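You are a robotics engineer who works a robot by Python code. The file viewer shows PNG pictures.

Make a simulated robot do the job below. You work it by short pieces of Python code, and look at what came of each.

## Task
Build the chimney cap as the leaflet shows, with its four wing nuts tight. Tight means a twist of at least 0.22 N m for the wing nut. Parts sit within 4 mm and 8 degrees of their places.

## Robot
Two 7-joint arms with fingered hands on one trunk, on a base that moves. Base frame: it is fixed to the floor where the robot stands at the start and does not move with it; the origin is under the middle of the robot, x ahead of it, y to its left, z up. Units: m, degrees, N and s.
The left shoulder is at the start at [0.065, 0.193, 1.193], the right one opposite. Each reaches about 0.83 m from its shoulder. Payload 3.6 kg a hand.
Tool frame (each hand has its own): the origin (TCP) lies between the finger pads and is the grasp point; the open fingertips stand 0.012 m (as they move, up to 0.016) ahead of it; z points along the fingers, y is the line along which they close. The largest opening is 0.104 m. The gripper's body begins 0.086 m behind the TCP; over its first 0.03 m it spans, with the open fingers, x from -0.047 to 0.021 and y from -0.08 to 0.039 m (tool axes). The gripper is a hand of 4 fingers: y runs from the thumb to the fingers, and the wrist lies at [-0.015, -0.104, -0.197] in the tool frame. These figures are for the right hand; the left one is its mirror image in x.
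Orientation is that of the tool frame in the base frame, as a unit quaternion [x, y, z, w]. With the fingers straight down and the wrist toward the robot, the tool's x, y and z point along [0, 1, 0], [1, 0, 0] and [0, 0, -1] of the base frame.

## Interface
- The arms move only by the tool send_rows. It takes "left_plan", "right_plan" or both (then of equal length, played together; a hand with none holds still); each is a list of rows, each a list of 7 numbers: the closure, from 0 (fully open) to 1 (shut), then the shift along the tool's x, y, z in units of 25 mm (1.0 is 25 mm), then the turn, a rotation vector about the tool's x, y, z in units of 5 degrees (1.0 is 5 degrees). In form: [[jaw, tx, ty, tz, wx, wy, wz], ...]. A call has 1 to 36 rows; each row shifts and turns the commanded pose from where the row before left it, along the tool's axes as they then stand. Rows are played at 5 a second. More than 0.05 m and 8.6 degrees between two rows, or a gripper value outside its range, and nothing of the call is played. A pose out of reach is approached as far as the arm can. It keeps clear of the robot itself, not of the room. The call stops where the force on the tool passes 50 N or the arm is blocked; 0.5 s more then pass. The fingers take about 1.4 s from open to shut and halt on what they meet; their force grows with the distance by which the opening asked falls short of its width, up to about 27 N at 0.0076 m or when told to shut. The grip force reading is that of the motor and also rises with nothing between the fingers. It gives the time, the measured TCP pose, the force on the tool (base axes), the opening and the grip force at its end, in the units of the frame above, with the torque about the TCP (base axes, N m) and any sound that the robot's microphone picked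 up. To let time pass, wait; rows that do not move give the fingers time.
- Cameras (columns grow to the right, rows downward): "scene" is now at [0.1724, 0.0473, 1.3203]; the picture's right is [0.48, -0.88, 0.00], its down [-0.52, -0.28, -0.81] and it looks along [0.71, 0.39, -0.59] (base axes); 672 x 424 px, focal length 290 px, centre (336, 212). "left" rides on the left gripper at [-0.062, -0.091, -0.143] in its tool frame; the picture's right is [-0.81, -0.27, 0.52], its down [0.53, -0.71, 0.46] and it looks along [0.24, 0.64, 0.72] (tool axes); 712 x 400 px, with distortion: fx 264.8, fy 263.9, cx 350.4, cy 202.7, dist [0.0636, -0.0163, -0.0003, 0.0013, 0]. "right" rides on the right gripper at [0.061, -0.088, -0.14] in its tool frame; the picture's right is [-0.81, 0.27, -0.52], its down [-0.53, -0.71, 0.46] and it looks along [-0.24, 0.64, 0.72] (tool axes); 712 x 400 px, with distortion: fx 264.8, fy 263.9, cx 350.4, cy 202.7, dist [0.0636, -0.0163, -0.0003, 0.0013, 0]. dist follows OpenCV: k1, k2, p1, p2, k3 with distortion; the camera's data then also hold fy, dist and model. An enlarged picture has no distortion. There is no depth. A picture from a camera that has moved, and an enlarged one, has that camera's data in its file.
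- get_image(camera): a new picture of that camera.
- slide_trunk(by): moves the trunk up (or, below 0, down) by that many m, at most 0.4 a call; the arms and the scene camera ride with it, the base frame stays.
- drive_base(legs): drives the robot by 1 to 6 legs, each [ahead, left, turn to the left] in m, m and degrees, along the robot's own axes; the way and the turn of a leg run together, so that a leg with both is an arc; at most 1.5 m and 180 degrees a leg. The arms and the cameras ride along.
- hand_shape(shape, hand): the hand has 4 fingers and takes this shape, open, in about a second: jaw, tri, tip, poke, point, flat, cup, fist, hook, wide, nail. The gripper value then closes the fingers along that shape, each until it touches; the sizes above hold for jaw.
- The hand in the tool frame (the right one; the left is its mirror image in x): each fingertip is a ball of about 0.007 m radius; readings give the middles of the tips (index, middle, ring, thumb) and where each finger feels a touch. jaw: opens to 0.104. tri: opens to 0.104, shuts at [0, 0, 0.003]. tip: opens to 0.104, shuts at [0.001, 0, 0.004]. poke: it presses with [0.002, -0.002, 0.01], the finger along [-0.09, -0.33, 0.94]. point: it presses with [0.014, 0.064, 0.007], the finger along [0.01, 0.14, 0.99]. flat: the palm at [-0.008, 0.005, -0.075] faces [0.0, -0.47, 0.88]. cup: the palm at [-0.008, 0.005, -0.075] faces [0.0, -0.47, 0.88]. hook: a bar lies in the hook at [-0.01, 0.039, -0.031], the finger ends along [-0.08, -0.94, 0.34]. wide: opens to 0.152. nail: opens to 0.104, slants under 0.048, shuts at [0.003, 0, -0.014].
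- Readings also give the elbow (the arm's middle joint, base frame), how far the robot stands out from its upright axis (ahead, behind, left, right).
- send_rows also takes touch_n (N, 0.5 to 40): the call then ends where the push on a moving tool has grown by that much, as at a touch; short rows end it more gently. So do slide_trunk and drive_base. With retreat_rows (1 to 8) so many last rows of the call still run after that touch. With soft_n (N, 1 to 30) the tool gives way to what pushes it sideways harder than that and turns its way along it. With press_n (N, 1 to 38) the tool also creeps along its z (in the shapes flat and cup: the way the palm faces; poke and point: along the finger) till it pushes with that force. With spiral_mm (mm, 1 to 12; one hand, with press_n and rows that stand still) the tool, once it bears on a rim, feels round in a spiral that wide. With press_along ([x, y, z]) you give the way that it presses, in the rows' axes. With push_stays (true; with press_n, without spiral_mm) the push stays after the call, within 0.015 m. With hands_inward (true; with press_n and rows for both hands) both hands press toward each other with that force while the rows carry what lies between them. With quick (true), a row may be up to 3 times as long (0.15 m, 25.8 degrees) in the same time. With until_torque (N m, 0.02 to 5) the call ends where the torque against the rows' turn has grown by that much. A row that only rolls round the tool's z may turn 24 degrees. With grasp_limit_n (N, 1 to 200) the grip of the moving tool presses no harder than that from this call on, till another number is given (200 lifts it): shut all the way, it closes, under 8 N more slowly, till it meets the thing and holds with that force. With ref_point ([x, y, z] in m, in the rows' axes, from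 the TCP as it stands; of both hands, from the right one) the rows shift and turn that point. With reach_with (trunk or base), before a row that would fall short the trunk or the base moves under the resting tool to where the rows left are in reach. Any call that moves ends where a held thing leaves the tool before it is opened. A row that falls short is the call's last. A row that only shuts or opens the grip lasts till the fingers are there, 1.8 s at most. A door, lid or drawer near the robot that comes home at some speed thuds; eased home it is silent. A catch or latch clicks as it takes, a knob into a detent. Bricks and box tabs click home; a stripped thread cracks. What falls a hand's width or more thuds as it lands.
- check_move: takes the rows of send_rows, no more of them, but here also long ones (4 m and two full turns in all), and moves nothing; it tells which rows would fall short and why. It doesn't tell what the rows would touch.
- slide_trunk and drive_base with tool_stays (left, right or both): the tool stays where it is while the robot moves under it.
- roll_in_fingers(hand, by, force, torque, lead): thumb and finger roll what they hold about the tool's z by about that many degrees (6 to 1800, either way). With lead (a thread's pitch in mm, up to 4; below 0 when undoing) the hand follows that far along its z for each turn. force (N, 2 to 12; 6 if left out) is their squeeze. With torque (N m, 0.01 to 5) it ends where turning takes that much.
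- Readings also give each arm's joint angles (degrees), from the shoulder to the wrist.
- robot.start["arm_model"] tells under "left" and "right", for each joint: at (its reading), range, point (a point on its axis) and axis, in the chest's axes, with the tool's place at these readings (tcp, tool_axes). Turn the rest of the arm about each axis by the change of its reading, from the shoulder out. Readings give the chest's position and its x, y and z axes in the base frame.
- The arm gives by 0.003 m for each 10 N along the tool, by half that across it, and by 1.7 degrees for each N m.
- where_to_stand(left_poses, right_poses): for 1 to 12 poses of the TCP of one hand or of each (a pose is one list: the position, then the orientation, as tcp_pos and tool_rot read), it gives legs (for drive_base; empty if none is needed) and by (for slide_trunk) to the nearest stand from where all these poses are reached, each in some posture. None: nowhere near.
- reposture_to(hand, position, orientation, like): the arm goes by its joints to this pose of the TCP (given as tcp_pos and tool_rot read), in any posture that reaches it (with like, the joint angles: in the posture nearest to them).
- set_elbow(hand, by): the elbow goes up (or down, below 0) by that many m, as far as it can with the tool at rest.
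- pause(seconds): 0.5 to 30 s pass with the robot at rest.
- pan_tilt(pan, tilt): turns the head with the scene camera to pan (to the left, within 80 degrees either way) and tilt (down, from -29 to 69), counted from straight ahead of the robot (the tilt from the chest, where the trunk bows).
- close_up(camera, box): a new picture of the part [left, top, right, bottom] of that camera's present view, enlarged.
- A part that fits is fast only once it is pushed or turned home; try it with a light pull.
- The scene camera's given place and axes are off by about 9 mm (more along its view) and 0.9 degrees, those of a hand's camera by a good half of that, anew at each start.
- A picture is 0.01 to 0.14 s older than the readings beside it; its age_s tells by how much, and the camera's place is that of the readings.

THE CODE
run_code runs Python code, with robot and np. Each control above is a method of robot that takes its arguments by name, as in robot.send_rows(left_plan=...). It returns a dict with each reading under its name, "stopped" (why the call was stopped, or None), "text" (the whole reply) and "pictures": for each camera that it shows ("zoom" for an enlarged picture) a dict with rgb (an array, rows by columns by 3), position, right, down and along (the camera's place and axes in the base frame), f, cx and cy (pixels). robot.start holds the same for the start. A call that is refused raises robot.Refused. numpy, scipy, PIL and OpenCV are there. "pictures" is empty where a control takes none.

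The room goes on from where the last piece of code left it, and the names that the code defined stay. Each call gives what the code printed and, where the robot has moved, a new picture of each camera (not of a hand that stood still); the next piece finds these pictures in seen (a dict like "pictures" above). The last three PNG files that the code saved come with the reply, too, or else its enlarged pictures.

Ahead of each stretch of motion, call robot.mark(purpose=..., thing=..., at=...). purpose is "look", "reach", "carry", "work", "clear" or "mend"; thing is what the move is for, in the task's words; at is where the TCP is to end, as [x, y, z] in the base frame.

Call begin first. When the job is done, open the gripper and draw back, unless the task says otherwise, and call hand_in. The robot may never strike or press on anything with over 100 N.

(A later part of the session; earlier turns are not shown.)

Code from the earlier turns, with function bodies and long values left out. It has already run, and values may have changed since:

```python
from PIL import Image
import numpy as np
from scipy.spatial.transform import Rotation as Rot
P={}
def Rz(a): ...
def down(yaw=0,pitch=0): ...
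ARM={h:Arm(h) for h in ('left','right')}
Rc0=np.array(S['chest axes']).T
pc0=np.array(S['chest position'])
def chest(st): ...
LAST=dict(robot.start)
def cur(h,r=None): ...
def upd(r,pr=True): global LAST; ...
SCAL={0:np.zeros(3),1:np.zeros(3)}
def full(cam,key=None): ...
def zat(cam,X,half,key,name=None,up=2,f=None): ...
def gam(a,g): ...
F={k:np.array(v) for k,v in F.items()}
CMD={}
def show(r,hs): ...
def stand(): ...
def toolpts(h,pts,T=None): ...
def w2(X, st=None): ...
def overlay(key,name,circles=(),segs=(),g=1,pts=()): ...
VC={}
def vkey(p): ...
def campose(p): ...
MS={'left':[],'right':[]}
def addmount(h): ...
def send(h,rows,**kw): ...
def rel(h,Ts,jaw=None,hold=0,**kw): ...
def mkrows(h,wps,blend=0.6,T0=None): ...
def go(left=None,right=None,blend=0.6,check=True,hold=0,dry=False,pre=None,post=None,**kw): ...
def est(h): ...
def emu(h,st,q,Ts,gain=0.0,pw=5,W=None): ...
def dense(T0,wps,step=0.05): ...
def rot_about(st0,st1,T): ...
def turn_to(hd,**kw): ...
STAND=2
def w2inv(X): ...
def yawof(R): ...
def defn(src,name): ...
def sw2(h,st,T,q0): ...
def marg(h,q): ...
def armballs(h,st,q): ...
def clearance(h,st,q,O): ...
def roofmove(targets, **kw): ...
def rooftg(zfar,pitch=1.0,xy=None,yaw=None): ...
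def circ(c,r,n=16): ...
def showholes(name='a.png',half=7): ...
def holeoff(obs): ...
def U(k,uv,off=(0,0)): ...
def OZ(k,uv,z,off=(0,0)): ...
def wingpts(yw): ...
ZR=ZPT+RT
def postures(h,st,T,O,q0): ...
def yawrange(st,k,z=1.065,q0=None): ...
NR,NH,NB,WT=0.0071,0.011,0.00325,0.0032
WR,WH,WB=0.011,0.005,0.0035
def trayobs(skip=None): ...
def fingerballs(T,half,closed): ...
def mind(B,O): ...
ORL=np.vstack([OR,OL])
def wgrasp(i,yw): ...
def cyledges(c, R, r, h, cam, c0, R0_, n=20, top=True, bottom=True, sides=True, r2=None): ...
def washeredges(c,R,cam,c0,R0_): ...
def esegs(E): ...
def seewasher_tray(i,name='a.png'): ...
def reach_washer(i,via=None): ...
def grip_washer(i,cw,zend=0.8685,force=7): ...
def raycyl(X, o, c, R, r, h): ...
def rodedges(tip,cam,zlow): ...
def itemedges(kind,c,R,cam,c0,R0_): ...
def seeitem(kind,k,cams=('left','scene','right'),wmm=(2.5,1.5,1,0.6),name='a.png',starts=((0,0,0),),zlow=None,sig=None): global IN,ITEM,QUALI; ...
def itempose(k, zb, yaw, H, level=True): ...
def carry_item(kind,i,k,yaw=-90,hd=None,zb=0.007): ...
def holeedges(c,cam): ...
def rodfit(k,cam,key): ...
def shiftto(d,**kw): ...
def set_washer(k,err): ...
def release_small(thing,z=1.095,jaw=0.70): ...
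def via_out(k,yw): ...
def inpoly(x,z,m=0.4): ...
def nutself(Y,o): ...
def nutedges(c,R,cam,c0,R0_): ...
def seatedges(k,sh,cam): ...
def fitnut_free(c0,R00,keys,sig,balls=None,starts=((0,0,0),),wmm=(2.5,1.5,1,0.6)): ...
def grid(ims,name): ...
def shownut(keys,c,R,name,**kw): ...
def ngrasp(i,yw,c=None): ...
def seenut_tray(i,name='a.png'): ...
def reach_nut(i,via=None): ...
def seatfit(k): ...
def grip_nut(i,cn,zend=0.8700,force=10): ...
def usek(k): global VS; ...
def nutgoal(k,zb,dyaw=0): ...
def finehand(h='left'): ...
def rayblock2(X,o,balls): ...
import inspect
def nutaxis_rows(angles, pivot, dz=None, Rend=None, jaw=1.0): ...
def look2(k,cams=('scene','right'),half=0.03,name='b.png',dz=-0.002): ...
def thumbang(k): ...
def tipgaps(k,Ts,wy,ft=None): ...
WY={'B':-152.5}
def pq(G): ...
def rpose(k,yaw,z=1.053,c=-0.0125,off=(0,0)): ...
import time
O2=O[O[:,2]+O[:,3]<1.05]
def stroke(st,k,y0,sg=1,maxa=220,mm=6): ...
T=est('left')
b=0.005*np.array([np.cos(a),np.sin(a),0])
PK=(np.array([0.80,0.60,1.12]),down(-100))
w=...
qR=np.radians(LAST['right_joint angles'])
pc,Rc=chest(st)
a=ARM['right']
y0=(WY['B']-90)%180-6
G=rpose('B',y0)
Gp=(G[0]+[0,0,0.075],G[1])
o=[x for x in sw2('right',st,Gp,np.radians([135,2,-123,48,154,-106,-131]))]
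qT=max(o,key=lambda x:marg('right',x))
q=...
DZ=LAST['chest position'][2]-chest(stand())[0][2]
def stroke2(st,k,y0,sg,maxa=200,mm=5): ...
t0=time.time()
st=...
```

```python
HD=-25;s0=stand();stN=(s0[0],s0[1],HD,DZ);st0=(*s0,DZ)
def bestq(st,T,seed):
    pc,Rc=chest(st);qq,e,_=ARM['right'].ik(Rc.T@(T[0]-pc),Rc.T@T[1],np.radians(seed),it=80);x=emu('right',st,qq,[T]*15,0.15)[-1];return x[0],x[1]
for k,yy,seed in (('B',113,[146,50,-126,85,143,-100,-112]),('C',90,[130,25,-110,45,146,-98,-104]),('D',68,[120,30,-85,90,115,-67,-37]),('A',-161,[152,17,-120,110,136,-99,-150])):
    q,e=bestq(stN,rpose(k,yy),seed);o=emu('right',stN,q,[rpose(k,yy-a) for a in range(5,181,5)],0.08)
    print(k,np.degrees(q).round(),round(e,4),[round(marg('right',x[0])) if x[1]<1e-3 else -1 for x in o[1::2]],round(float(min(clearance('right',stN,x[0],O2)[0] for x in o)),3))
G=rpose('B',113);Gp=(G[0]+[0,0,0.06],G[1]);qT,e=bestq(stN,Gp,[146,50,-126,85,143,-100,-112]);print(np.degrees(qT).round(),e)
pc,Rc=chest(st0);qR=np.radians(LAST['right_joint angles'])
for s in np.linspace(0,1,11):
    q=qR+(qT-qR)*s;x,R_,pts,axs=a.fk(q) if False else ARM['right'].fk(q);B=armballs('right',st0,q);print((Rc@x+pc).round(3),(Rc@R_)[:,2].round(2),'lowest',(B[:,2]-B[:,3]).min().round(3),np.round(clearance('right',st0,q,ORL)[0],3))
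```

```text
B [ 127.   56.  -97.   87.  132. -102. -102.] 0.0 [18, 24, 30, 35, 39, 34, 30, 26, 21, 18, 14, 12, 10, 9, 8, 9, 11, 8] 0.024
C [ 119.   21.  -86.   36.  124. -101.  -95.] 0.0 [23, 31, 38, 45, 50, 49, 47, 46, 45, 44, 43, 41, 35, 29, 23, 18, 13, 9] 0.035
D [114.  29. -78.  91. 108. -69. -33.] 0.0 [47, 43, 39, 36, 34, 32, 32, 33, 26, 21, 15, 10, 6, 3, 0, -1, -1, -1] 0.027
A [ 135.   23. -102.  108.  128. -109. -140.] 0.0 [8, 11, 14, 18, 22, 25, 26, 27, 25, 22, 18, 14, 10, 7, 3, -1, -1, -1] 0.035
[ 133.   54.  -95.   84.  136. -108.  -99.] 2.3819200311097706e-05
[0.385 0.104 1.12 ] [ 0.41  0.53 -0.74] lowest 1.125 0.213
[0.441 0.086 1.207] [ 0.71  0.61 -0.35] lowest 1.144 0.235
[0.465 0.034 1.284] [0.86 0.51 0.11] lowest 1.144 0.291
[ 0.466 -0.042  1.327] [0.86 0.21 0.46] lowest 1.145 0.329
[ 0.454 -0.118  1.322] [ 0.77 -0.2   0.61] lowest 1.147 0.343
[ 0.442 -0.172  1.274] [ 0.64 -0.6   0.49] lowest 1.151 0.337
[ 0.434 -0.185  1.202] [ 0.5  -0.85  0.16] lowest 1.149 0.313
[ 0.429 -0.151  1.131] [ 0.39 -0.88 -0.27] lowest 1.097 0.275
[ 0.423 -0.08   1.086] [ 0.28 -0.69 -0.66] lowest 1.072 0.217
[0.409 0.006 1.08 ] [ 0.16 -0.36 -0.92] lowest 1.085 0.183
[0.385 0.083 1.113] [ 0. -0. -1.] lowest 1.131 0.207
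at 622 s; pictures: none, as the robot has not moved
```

```python
Gp=(G[0]+[0,0,0.065],G[1]);G0=rot_about(stN[:3],s0,Gp);print(G0[0],yawof(G0[1]))
robot.mark(purpose='reach',thing='wing nut',at=G[0].tolist())
try:
    r=upd(robot.reposture_to(hand='right',position=G0[0].tolist(),orientation=Rot.from_matrix(G0[1]).as_quat().tolist(),like=np.degrees(qT).round(1).tolist()),False)
    CMD['right']=G0;show(r,['right']);addmount('right')
except robot.Refused as e: print('refused',e)
```

```text
[0.3845 0.0832 1.118 ] 85.4
right: p [0.3844 0.0822 1.1175] w 0.0243 grip 0.1 F [0.3, -0.8, 0.6] tq [0.0, -0.01, 0.0] q [128.8, 54.1, -89.1, 83.2, 134.4, -110.7, -96.9] | err mm [-0.1 -1.  -0.5] deg [-0.01 -0.23  0.01]
t 626.8 stopped: None []
at 627 s; pictures: scene, right
```

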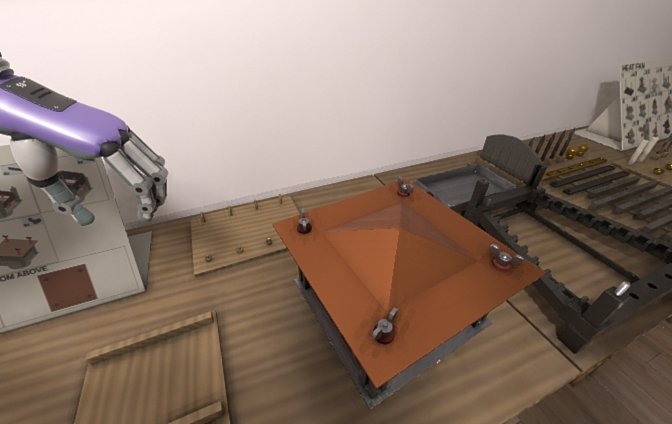

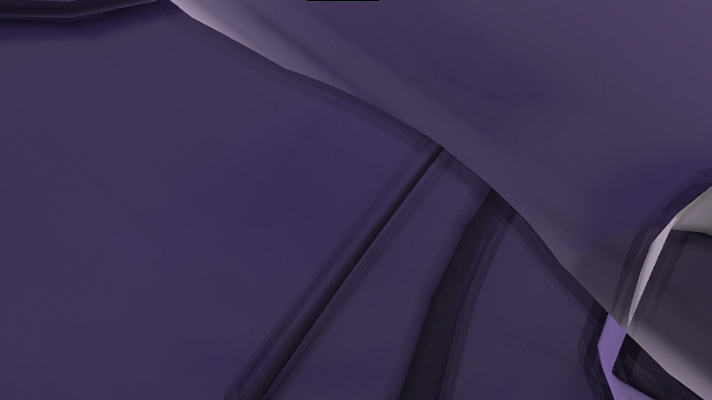

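```python
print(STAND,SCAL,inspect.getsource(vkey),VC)
robot.mark(purpose='reach',thing='wing nut',at=G[0].tolist())
r=turn_to(HD)
r=upd(robot.pan_tilt(pan=-8,tilt=38),False)
print(stand(),est('right')[0],yawof(est('right')[1]),LAST['right_joint angles'],LAST['head pan, tilt'])
```

```text
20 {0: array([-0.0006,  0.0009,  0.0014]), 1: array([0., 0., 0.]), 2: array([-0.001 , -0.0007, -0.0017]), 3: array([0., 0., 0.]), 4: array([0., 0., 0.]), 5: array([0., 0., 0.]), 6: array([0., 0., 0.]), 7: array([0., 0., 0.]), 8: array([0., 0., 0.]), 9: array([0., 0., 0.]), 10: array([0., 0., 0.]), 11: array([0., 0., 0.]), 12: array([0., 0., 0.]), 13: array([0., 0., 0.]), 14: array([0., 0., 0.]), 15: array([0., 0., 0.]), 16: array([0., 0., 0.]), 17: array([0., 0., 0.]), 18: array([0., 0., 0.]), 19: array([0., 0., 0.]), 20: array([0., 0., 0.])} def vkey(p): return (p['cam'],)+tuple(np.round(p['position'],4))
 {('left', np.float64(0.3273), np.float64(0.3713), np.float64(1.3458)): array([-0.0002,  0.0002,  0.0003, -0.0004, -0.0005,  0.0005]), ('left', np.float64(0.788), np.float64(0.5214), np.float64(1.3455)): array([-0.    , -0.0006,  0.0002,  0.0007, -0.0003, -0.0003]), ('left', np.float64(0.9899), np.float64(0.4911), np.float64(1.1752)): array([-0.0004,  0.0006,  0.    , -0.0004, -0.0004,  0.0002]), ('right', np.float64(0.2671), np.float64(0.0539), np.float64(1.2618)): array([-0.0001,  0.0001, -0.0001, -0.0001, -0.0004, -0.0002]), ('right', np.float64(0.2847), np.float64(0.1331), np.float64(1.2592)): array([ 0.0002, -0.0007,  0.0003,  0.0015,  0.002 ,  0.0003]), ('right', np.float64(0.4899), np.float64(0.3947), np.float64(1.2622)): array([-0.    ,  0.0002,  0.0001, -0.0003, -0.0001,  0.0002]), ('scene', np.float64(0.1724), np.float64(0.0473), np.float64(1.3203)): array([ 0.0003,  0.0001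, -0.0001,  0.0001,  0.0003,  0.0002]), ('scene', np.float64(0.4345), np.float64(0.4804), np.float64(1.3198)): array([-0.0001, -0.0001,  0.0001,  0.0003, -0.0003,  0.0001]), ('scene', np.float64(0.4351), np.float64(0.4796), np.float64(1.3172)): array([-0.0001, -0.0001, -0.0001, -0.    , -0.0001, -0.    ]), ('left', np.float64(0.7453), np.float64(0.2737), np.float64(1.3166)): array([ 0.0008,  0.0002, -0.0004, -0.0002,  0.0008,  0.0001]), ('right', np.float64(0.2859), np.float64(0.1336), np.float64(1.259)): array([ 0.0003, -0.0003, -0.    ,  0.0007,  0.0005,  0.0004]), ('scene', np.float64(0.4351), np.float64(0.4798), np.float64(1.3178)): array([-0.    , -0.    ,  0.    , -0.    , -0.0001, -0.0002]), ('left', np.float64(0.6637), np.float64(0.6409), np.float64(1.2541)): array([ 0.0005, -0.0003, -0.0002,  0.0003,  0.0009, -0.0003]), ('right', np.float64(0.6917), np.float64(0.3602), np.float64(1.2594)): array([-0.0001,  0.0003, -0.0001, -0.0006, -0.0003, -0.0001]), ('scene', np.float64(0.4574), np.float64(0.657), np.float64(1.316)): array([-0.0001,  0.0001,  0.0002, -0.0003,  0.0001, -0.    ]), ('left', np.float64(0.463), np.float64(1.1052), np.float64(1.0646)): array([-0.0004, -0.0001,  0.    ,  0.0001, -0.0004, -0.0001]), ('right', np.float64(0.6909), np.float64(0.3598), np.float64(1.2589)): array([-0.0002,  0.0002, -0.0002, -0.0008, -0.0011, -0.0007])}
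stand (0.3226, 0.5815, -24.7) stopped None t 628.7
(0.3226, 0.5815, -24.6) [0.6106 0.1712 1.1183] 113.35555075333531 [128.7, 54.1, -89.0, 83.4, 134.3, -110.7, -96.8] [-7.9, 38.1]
at 630 s; pictures: scene, right, left
```

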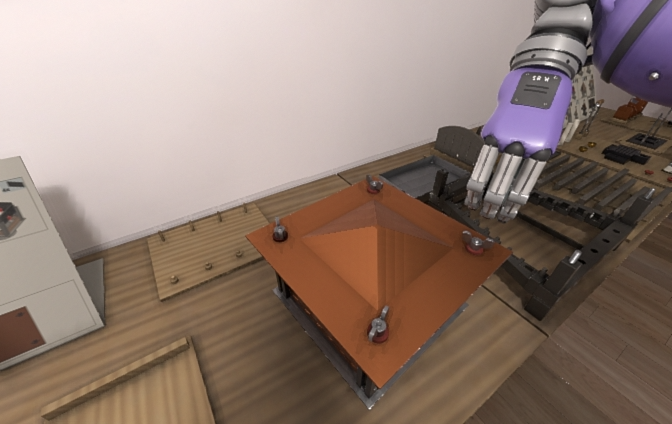

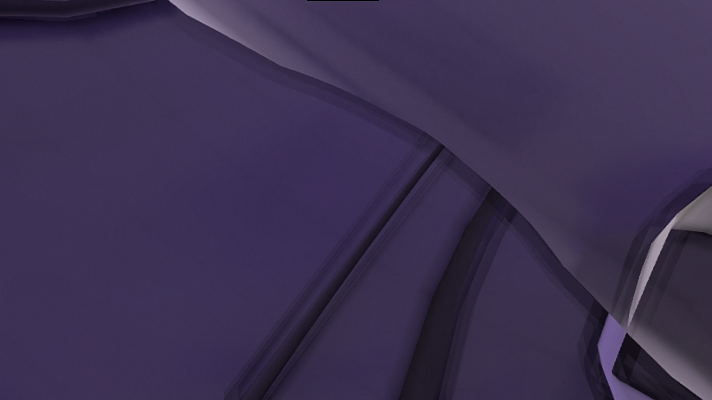

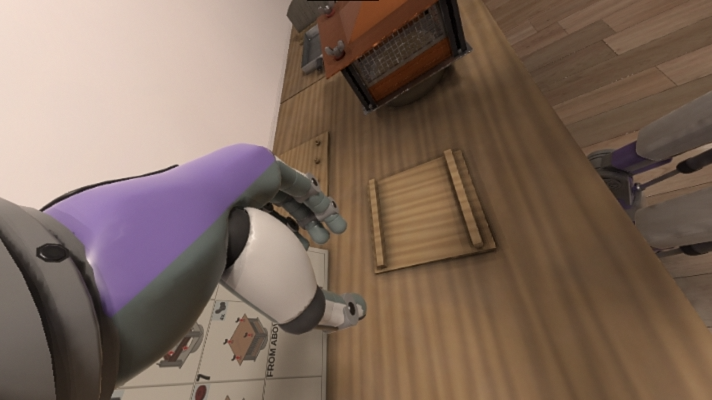

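```python
obs=[(k,rodshift(k,'scene',WY[k]),1.0) for k in 'ABCD']
s=recap(obs,apply=False)
def rtips(): return w2(toolpts('right',np.array(LAST['right_fingertips']),est('right')))
f=full('scene');zat('scene',F['Btip']+[0,0,0.03],85,'vscene',f=f)
overlay({**P['vscene'],'up':1},'a.png',[(t,0.007) for t in rtips()]+[(F['Btip'],0.002)],(),0.8)
print(cur('right')[0]-est('right')[0])
```

```text
A scene q 102 [ 0.3 -0.1] | B scene q 91 [ 0.4 -0.1] | C scene q 97 [ 0.3 -0.1] | D scene q 85 [ 0. -0.] | 
cap moved mm [-0.3 -0. ] deg -0.02 res [-0.1 -0.  -0.1 -0.   0.   0.   0.1 -0.1]
[ 0.0006 -0.0015 -0.0004]
at 630 s; pictures: a.png
```

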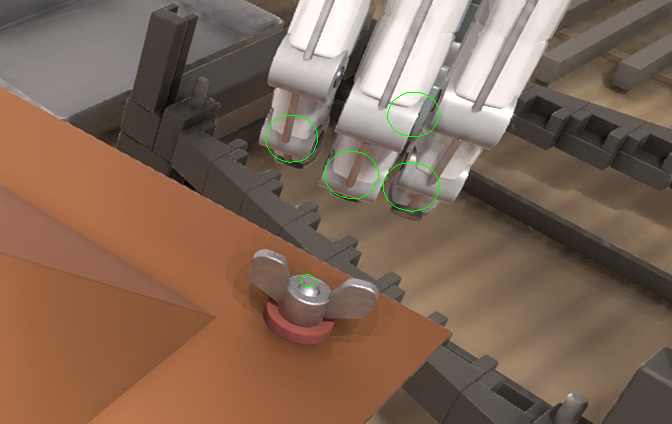

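```python
s=recap(obs,apply=True)
yB=(WY['B']-90)%180-5;G=rpose('B',yB);robot.mark(purpose='reach',thing='wing nut',at=G[0].tolist())
r=go(right=[(G[0]+[0,0,0.03],G[1],0.5,0.68),(G[0]+[0,0,0.003],G[1],0.3)])
def relnut(k):
    T=est('right');v=T[1].T@(np.r_[w2inv(F[k+'tip'])[:2],T[0][2]]-T[0]);print('nut in tool mm',(v[:2]*1000).round(1),'TCP z',T[0][2].round(4),'yaw',round(yawof(T[1]),1),'cur-est',((cur('right')[0]-T[0])*1000).round(1));return v
def showr(k,cams=('scene',),half=0.05,name='a.png'):
    ims=[];cn=np.r_[F[k+'tip'][:2],ZR+WH+NH-0.0002]
    for cm in cams:
        f=full(cm);o,Rc=campose(f);mid=F[k+'tip']+[0,0,0.003];zat(cm,mid,max(14,half*f['f']/((mid-o)@Rc[:,2])),'v'+cm,f=f);p={**P['v'+cm],'up':1}
        ims+=[overlay(p,None,[(t,0.007) for t in rtips()],esegs(nutedges(cn,Rz(WY[k]),o,cn,Rz(WY[k]))),0.8),Image.fromarray(gam(p['rgb'],0.8))]
    im=Image.new('RGB',(1424,424*len(cams)))
    for i,a_ in enumerate(ims): im.paste(a_,((i%2)*712,(i//2)*424))
    im.save(name)
relnut('B');showr('B')
```

```text
cap moved mm [-0.3 -0. ] deg -0.02 res [-0.1 -0.  -0.1 -0.   0.   0.   0.1 -0.1]
right: p [0.6084 0.1694 1.0564] w 0.032 grip 0.1 F [-0.7, 0.0, -0.4] tq [0.01, -0.01, 0.0] q [121.4, 56.5, -89.4, 87.2, 129.6, -104.9, -100.4] | err mm [0.3 0.2 0.4] deg [-0.07 -0.25  0.  ]
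t 631.6 stopped: None ["right joints allow a turn about the tool's z of: [250.0, -80.0]"]
nut in tool mm [-12.4  -0. ] TCP z 1.0557 yaw 113.4 cur-est [0.2 0.1 0.7]
at 632 s; pictures: scene, right, a.png
```

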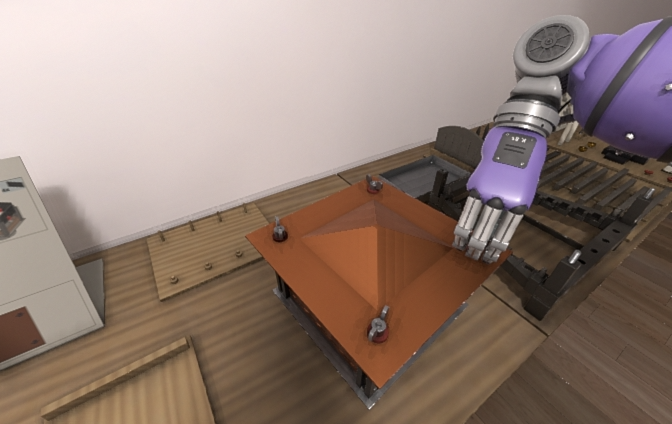

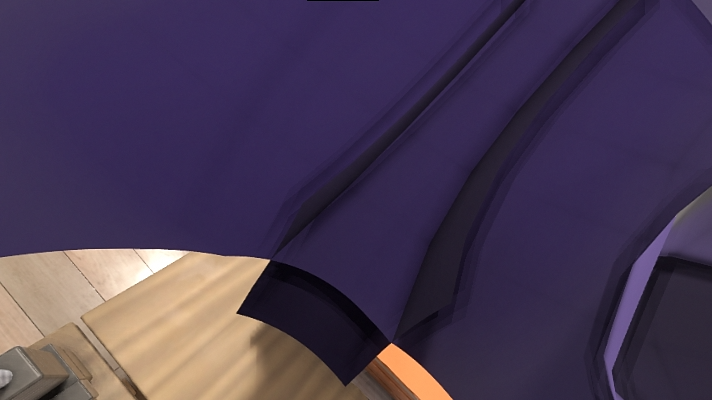

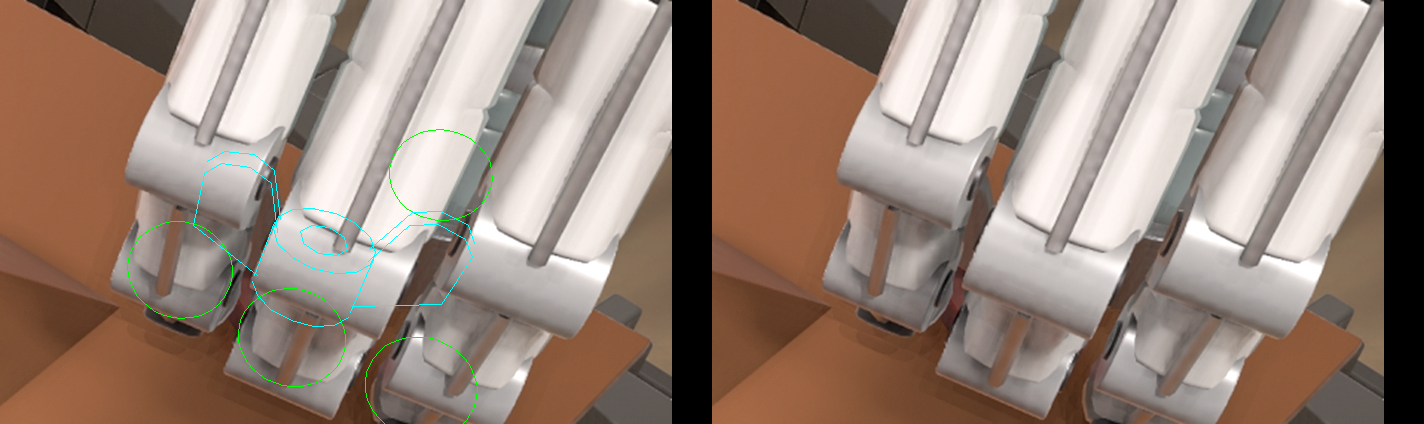

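```python
src='''
def pinchR(k,z=1.0532,c=-0.0125,off=(0,0)):
    T=est('right');G=np.r_[w2inv(F[k+'tip'])[:2]+off,z]-T[1]@[c,0,0]
    robot.mark(purpose='work',thing='wing nut',at=G.tolist())
    r=rel('right',[(G,T[1])]*3,jaw=[0.72,1.0,1.0],grasp_limit_n=200)
    v=relnut(k);print(LAST['right_fingertips']);nuttorque(k,r);return r
def nuttorque(k,r):
    T=est('right');d=w2inv(F[k+'tip'])-T[0];f=np.array(r.get('right_mean force',r['right_ft_force']));t=r['right_torque'][2]
    print('torque about the nut axis',round(t-(d[0]*f[1]-d[1]*f[0]),3),'(raw',t,') force',f);return t-(d[0]*f[1]-d[1]*f[0])
'''
exec(src)
r=pinchR('B');showr('B')
```

```text
right: p [0.6069 0.1685 1.0517] w 0.0021 grip 27.7 F [-0.6, 0.6, 0.1] tq [0.01, -0.06, 0.14] q [121.0, 56.7, -89.4, 87.3, 129.3, -104.7, -100.9] | err mm [-1.2 -0.7 -1.5] deg [ 0.11 -0.15  0.17]
t 633.9 stopped: None ['left_mean force: [0.53, -0.38, 0.02]', 'right_mean force: [-1.63, 0.84, -0.19]', 'right_touch: [[0.0053, 0.0025, 0.0025], [-0.0112, 0.0074, 0.0033], [-0.0281, 0.0034, -0.0004], [-0.0007, -0.0028, 0.0025]]', "right joints allow a turn about the tool's z of: [250.0, -80.0]"]
nut in tool mm [-13.5   0.2] TCP z 1.053 yaw 113.6 cur-est [-0.3 -0.1 -1.3]
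[[0.0072, 0.005, 0.0038], [-0.0105, 0.0123, 0.0031], [-0.027, 0.0081, -0.0004], [0.0002, -0.0058, 0.0018]]
torque about the nut axis 0.121 (raw 0.14 ) force [-1.63  0.84 -0.19]
at 634 s; pictures: scene, right, a.png
```

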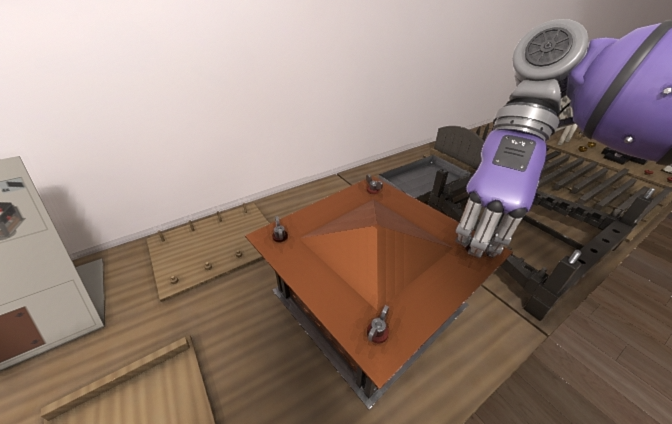

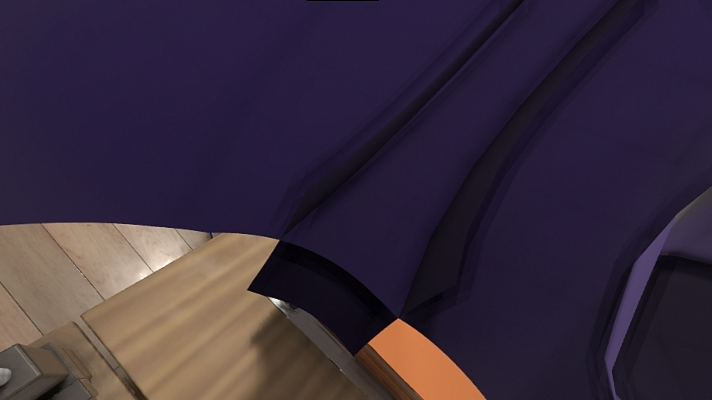

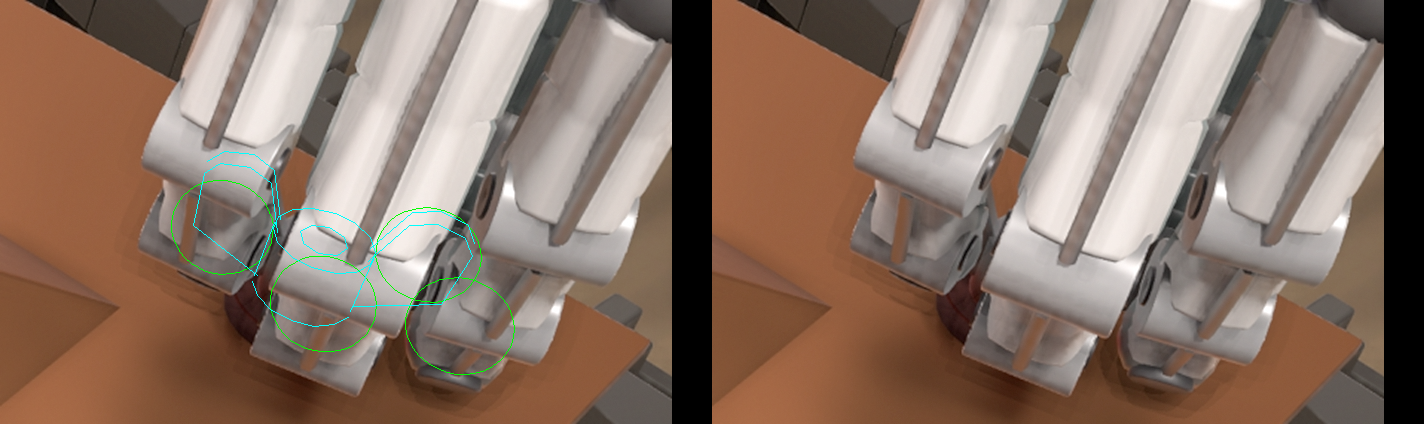

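```python
src='''
def twistR(k,ang,until,step=4,ref=None):
    T=est('right');v=T[1].T@(np.r_[w2inv(F[k+'tip'])[:2],T[0][2]]-T[0]) if ref is None else ref;n=int(round(ang/step))
    rows=[[1.0,0,0,0,0,0,step/5]]*n+[[1.0,0,0,0,0,0,0]]*2;CMD['right']=T
    robot.mark(purpose='work',thing='wing nut',at=(np.r_[w2inv(F[k+'tip'])[:2],T[0][2]]-Rz(-ang)@T[1]@v).tolist())
    r=send('right',rows,until_torque=until,ref_point=[float(v[0]),float(v[1]),0.0])
    print('turned',round((yawof(T[1])-yawof(est('right')[1]))%360,1));relnut(k);print(LAST['right_fingertips']);nuttorque(k,r);return r
'''
defn(src,'twistR')
r=twistR('B',40,0.17,ref=np.array([-0.0132,0.0002,0]));showr('B',('scene','right'))
```

```text
right: p [0.603  0.1679 1.0522] w 0.0016 grip 27.4 F [-6.0, -4.4, 0.4] tq [0.07, -0.05, 0.23] q [122.1, 60.4, -90.6, 90.2, 130.6, -98.8, -93.1] | err mm [-4.2 -0.7 -0.8] deg [ -0.06   0.08 -10.68]
t 635.2 stopped: stopped in row 5 (right hand): the torque grew by the amount asked; the commanded pose is now the measured one ['right_touch: [[0.002, -0.0016, -0.0014], [-0.0114, 0.0083, 0.0061], [-0.0289, 0.0055, 0.0007], [-0.0013, -0.0007, 0.0018]]', "right joints allow a turn about the tool's z of: [240.0, -90.0]", 'stopped in row 5 (right hand): the torque grew by the amount asked; the commanded pose is now the measured one']
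turned 10.5
nut in tool mm [-17.4   1.2] TCP z 1.0531 yaw 103.1 cur-est [ 0.1 -1.2 -0.9]
[[0.0056, -0.0065, -0.0004], [-0.0095, 0.0124, 0.0043], [-0.0284, 0.0087, 0.0012], [-0.0036, -0.0049, 0.0009]]
torque about the nut axis 0.273 (raw 0.23 ) force [-6.  -4.4  0.4]
at 635 s; pictures: scene, right, a.png
```

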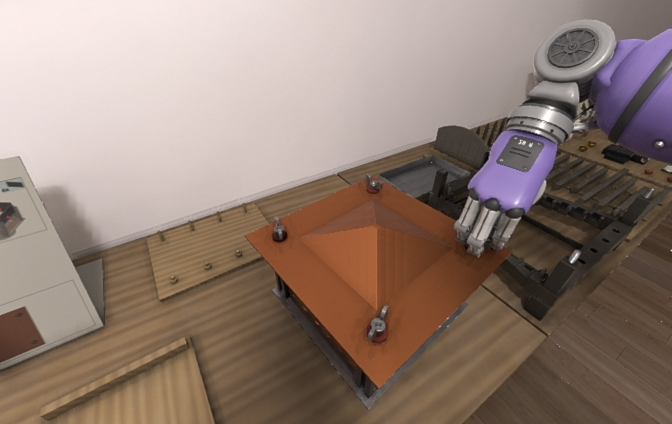

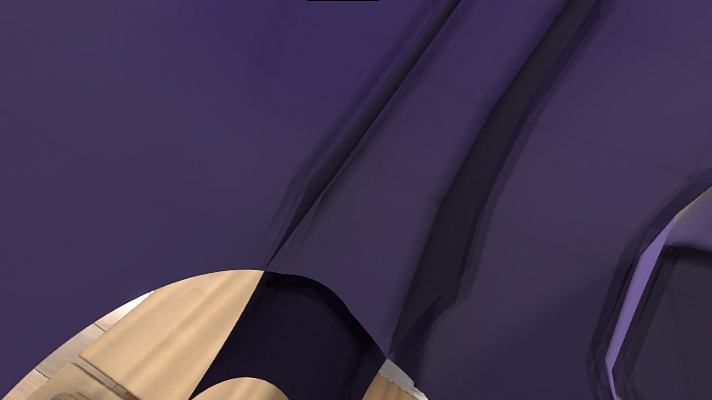

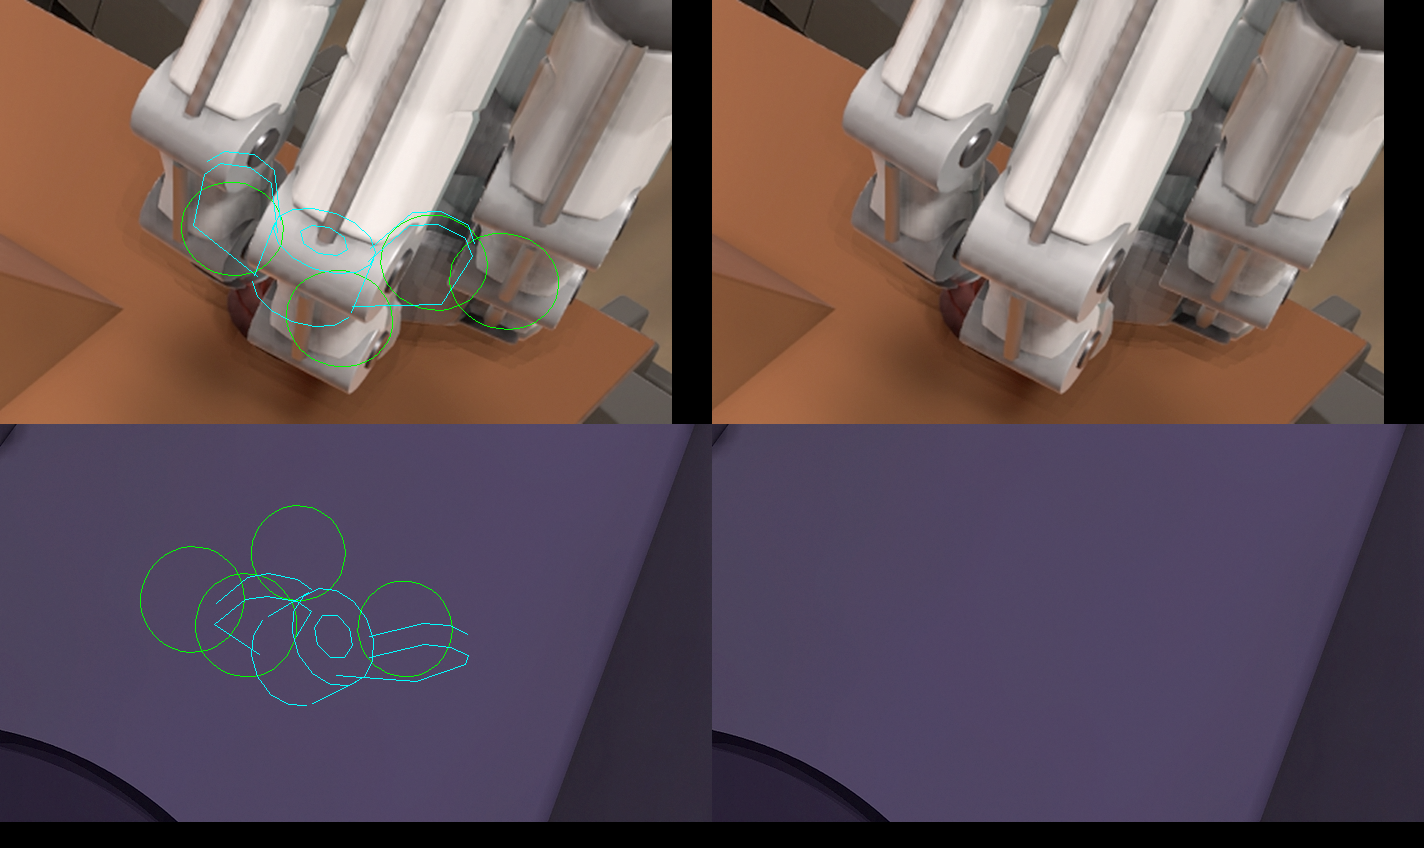

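```python
g=robot.get_image(camera='scene');print([k for k in g.keys()]);print(g['text'][:600])
r=upd(robot.pause(seconds=0.5),False);print(r['text'][:1500]);nuttorque('B',r)
```

```text
['stopped', 'text', 'taken', 'pictures']
taken
clock: 635.7
left_tcp_pos: [0.7351, 0.818, 1.1204]
left_tool_rot: [0.989, 0.15, 0.0, -0.004]
left_ft_force: [0.0, -0.6, -0.3]
left_mean force: [0.2, -0.18, 0.24]
left_torque: [-0.03, 0.01, 0.0]
left_width: 0.0463
left_finger_force: 0.0
left_shape: jaw
left_fingertips: [[-0.0064, 0.0313, 0.0037], [0.0115, 0.0308, 0.0039], [0.0279, 0.0308, -0.0004], [0.0007, -0.0311, 0.0029]]
left_joint angles: [112.6, 116.5, -64.3, 122.0, 126.7, -80.1, -38.0]
left_elbow: [0.4784, 1.0431, 1.2207]
right_tcp_pos: [0.6028, 0.1679, 1.0522]
right_tool_rot: [-0.113, 0.994, 0.0, 0.001]
right_ft_force: [-8.0, -3.7, 0.7]
right_mean force: [-6.85, -4.28, -0.24]
right_torque: [0.04, -0.06, 0.26]
right_width: 0.0015
right_finger_force: 27.6
right_shape: jaw
right_fingertips: [[0.0056, -0.0065, -0.0004], [-0.011, 0.0118, 0.0048], [-0.0284, 0.0087, 0.0012], [-0.0036, -0.0049, 0.0009]]
right_touch: [[0.0007, -0.0018, -0.0018], [-0.0123, 0.0078, 0.0058], [-0.0288, 0.0052, 0.0006], [-0.0019, -0.0011, 0.0024]]
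right_joint angles: [122.1, 60.4, -90.6, 90.2, 130.6, -98.9, -93.1]
right_elbow: [0.3556, 0.0728, 1.222]
trunk travel left (down, up): [-0.432, 0.104]
robot x, y, heading: [0.3225, 0.5815, -24.6]
stands out: [0.562, 0.26, 0.575, 0.514]
chest position: [0.3616, 0.5616, 1.2087]
chest axes: [[0.822, -0.3767, -0.427], [0.4169, 0.9089, 0.0008], [0.3879, -0.1787, 0.9042]]
head pan, tilt: [-7.9, 38.1]
torque about the nut axis 0.297 (raw 0.26 ) force [-6.85 -4.28 -0.24]
at 636 s; pictures: scene
```

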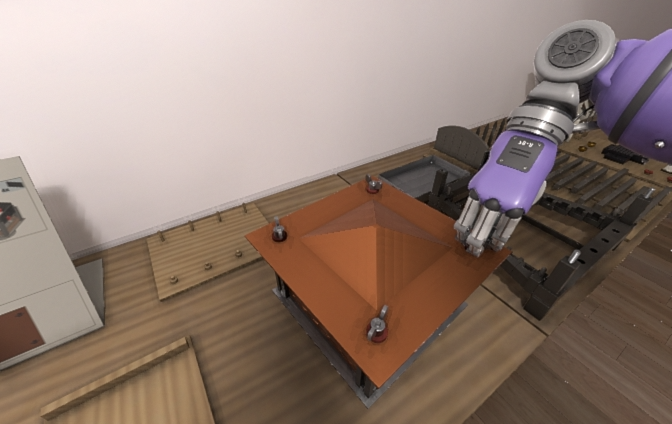

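```python
T=est('right');CMD['right']=T;robot.mark(purpose='work',thing='wing nut',at=T[0].tolist())
rows=[[1.0,0.0012/0.025,0,0,0,0,2/5]]+[[1.0,0,0,0,0,0,3/5]]*7+[[1.0,0,0,0,0,0,0]]*2
r=send('right',rows,until_torque=0.08,ref_point=[-0.0155,0.001,0.0])
print('turned',round((yawof(T[1])-yawof(est('right')[1]))%360,1));relnut('B');print(LAST['right_fingertips']);nuttorque('B',r);showr('B',('scene','right'))
```

```text
right: p [0.6027 0.1681 1.0523] w 0.0016 grip 26.9 F [0.8, -1.0, -0.1] tq [0.03, -0.07, 0.32] q [121.7, 61.5, -90.0, 91.0, 130.7, -97.7, -91.5] | err mm [-0.  -1.  -0.7] deg [ 0.21 -0.04 -2.2 ]
t 636.7 stopped: stopped in row 3 (right hand): the torque grew by the amount asked; the commanded pose is now the measured one ['right_touch: [-, [-0.0128, 0.008, 0.0052], [-0.0297, 0.0069, 0.0014], [-0.0006, -0.0017, 0.0021]]', "right joints allow a turn about the tool's z of: [240.0, -100.0]", 'stopped in row 3 (right hand): the torque grew by the amount asked; the commanded pose is now the measured one']
turned 2.2
nut in tool mm [-18.2   1.8] TCP z 1.0532 yaw 100.9 cur-est [ 0.6 -0.9 -0.9]
[[0.0054, -0.006, -0.0004], [-0.011, 0.0118, 0.0048], [-0.0272, 0.0103, 0.0022], [-0.0027, -0.005, 0.0015]]
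torque about the nut axis 0.342 (raw 0.32 ) force [ 0.8 -1.  -0.1]
at 637 s; pictures: scene, a.png
```

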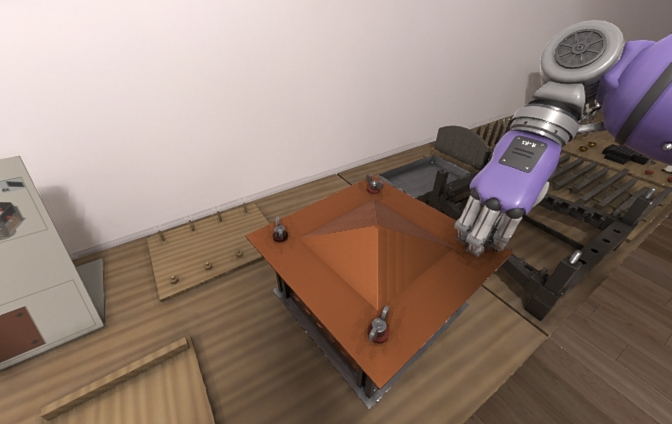

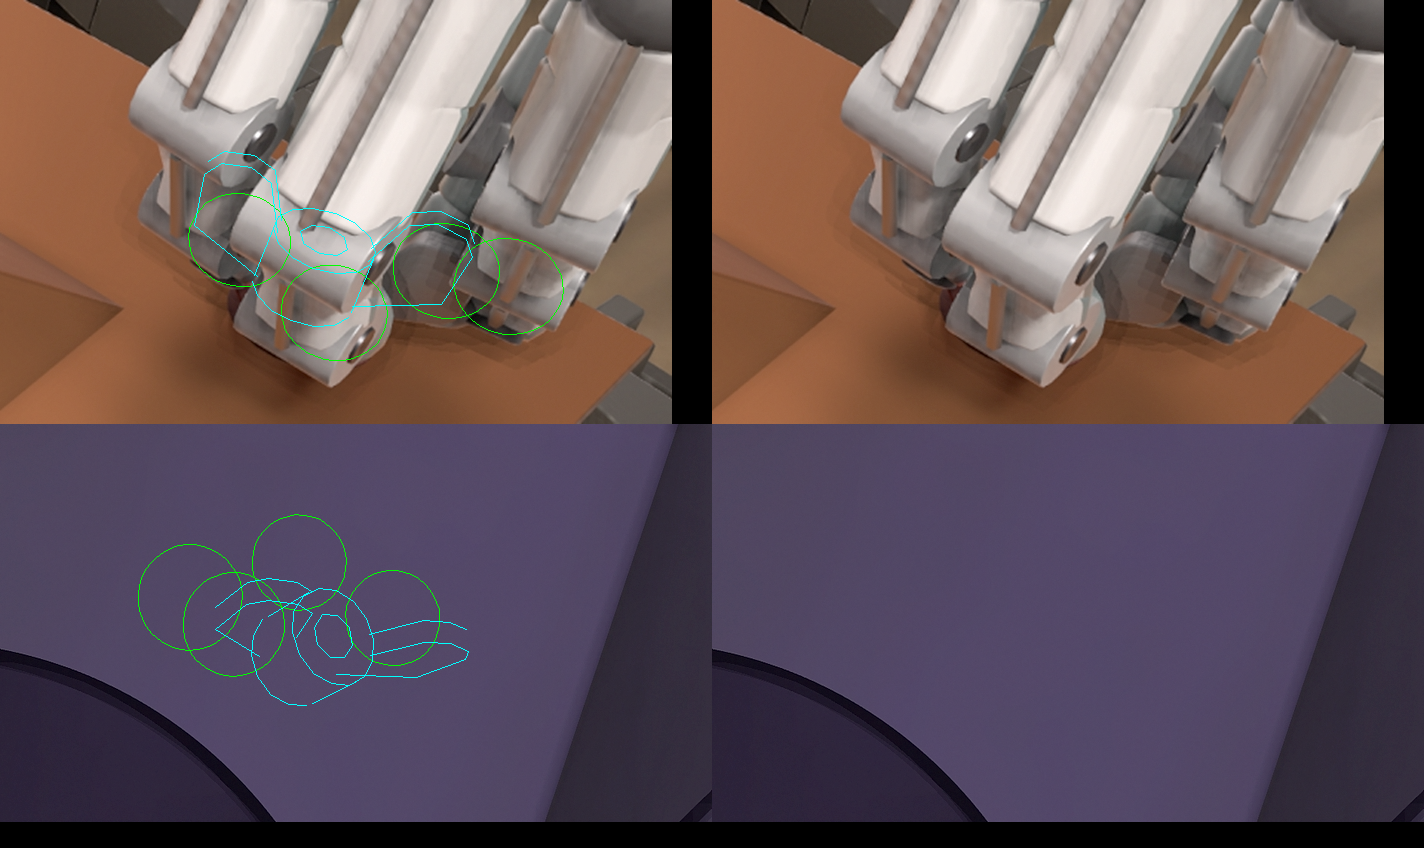

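```python
TQ={'B':0.33}
src='''
def releaseR(z=1.088):
    T=est('right');up=np.r_[T[0][:2],z];robot.mark(purpose='clear',thing='wing nut',at=up.tolist())
    return go(right=[(T[0]+[0,0,0.016],T[1],0.4),(up,T[1],0.7)],blend=0.45,pre=[0.68])
'''
defn(src,'releaseR')
r=releaseR()
gap,wy=seeon('B',[-0.0004],[WY['B']-7],cams=('scene',),hand=False)
obs=[(k,rodshift(k,'scene',WY[k]),1.0) for k in 'ACD'];s=recap(obs,apply=True)
yA=(WY['A']-90)%180-180-5+360;G=rpose('A',yA,c=-0.0135);T=est('right');print(yA)
w=[(np.r_[(T[0][:2]+G[0][:2])/2,1.098],down((yawof(T[1])+yA)/2),0.95),(G[0]+[0,0,0.035],G[1],0.9),(G[0]+[0,0,0.003],G[1],0.3)]
st=(*stand(),DZ);o=emu('right',st,np.radians(LAST['right_joint angles']),dense(T,[x[:2] for x in w]),0.08)
print([round(marg('right',x[0])) for x in o],round(max(x[1] for x in o),4),np.degrees(o[-1][0]).round(),[round(float(clearance('right',st,x[0],ORL)[0]),3) for x in o])
rows=mkrows('right',w)[0];print(robot.check_move(right_plan=rows+[[0.68,0,0,0,0,0,4]]*5)['text'][:600])
```

```text
right: p [0.6045 0.1697 1.0886] w 0.0342 grip 0.1 F [0.3, 0.3, -0.7] tq [0.03, -0.02, 0.0] q [124.5, 60.4, -87.6, 89.4, 132.4, -101.4, -88.1] | err mm [2.4 0.7 0.6] deg [-0.07  0.03 -0.47]
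t 639.0 stopped: None ["right joints allow a turn about the tool's z of: [250.0, -90.0]"]
rod B q 92 gap mm -0.69 wing yaw -164.3 xy [-0. -0.] tilt [-2.2 -0.1] shifts [-0.2  0.3]
A scene q 100 [0.  0.1] | C scene q 98 [-0.1  0.1] | D scene q 87 [-0.1  0.2] | 
cap moved mm [ 0.2 -0. ] deg 0.04 res [-0.1 -0.  -0.   0.   0.1 -0.1]
198.61145987604425
[10, 7, 5, 2, 0, 0, 0, 0, 0, 0, 3] 0.0059 [ 131.   24.  -97.  109.  127. -112. -136.] [0.06, 0.074, 0.076, 0.078, 0.077, 0.067, 0.059, 0.053, 0.049, 0.045, 0.022]
every row is in reach
right fingertips at the last pose, as now bent (base frame): [[0.59, 0.372, 1.051], [0.607, 0.375, 1.051], [0.623, 0.378, 1.055], [0.603, 0.326, 1.053]]
at 639 s; pictures: scene, right, a.png
```

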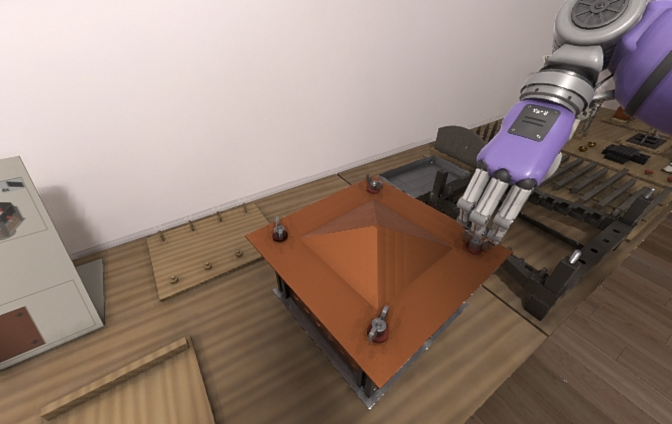

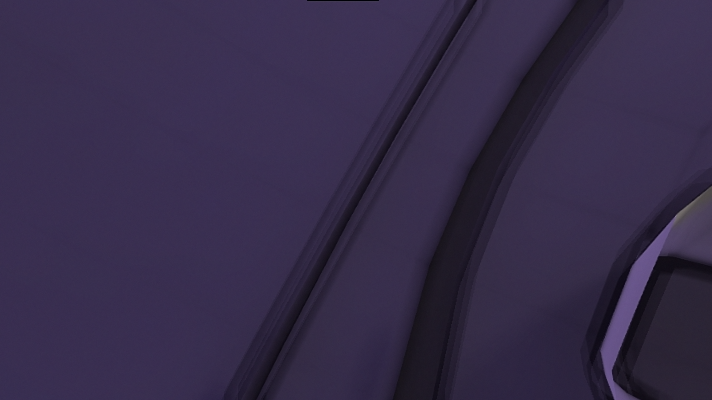

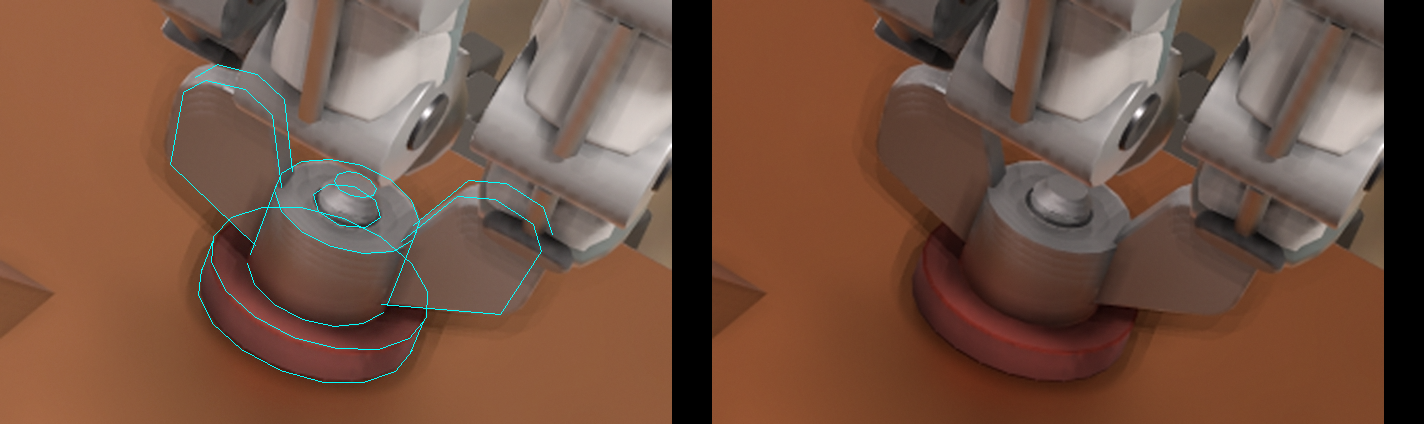

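```python
WY['B']=wy
src='''
def gotoR(k,yaw,zmid=1.098):
    G=rpose(k,yaw,c=-0.0135);T=est('right');y0=yawof(T[1]);y0=yaw+((y0-yaw+180)%360-180)
    w=[(np.r_[(T[0][:2]+G[0][:2])/2,zmid],down((y0+yaw)/2),0.95),(G[0]+[0,0,0.035],G[1],0.9),(G[0]+[0,0,0.003],G[1],0.3)]
    robot.mark(purpose='reach',thing='wing nut',at=G[0].tolist())
    r=go(right=w,blend=0.45)
    if r: relnut(k)
    return r
'''
defn(src,'gotoR')
r=gotoR('A',197);showr('A')
```

```text
right: p [0.5984 0.3496 1.0554] w 0.0342 grip 0.0 F [-0.2, 0.4, -0.3] tq [-0.02, 0.01, 0.0] q [137.8, 23.4, -105.3, 108.4, 131.1, -107.3, -139.8] | err mm [-1.3 -0.2 -0.6] deg [-0.07 -0.09 -0.17]
t 642.9 stopped: None ["right joints allow a turn about the tool's z of: [160.0, -50.0]"]
nut in tool mm [-13.8  -1.4] TCP z 1.0555 yaw -163.2 cur-est [-0.   0.5 -0.1]
at 643 s; pictures: scene, right, a.png
```

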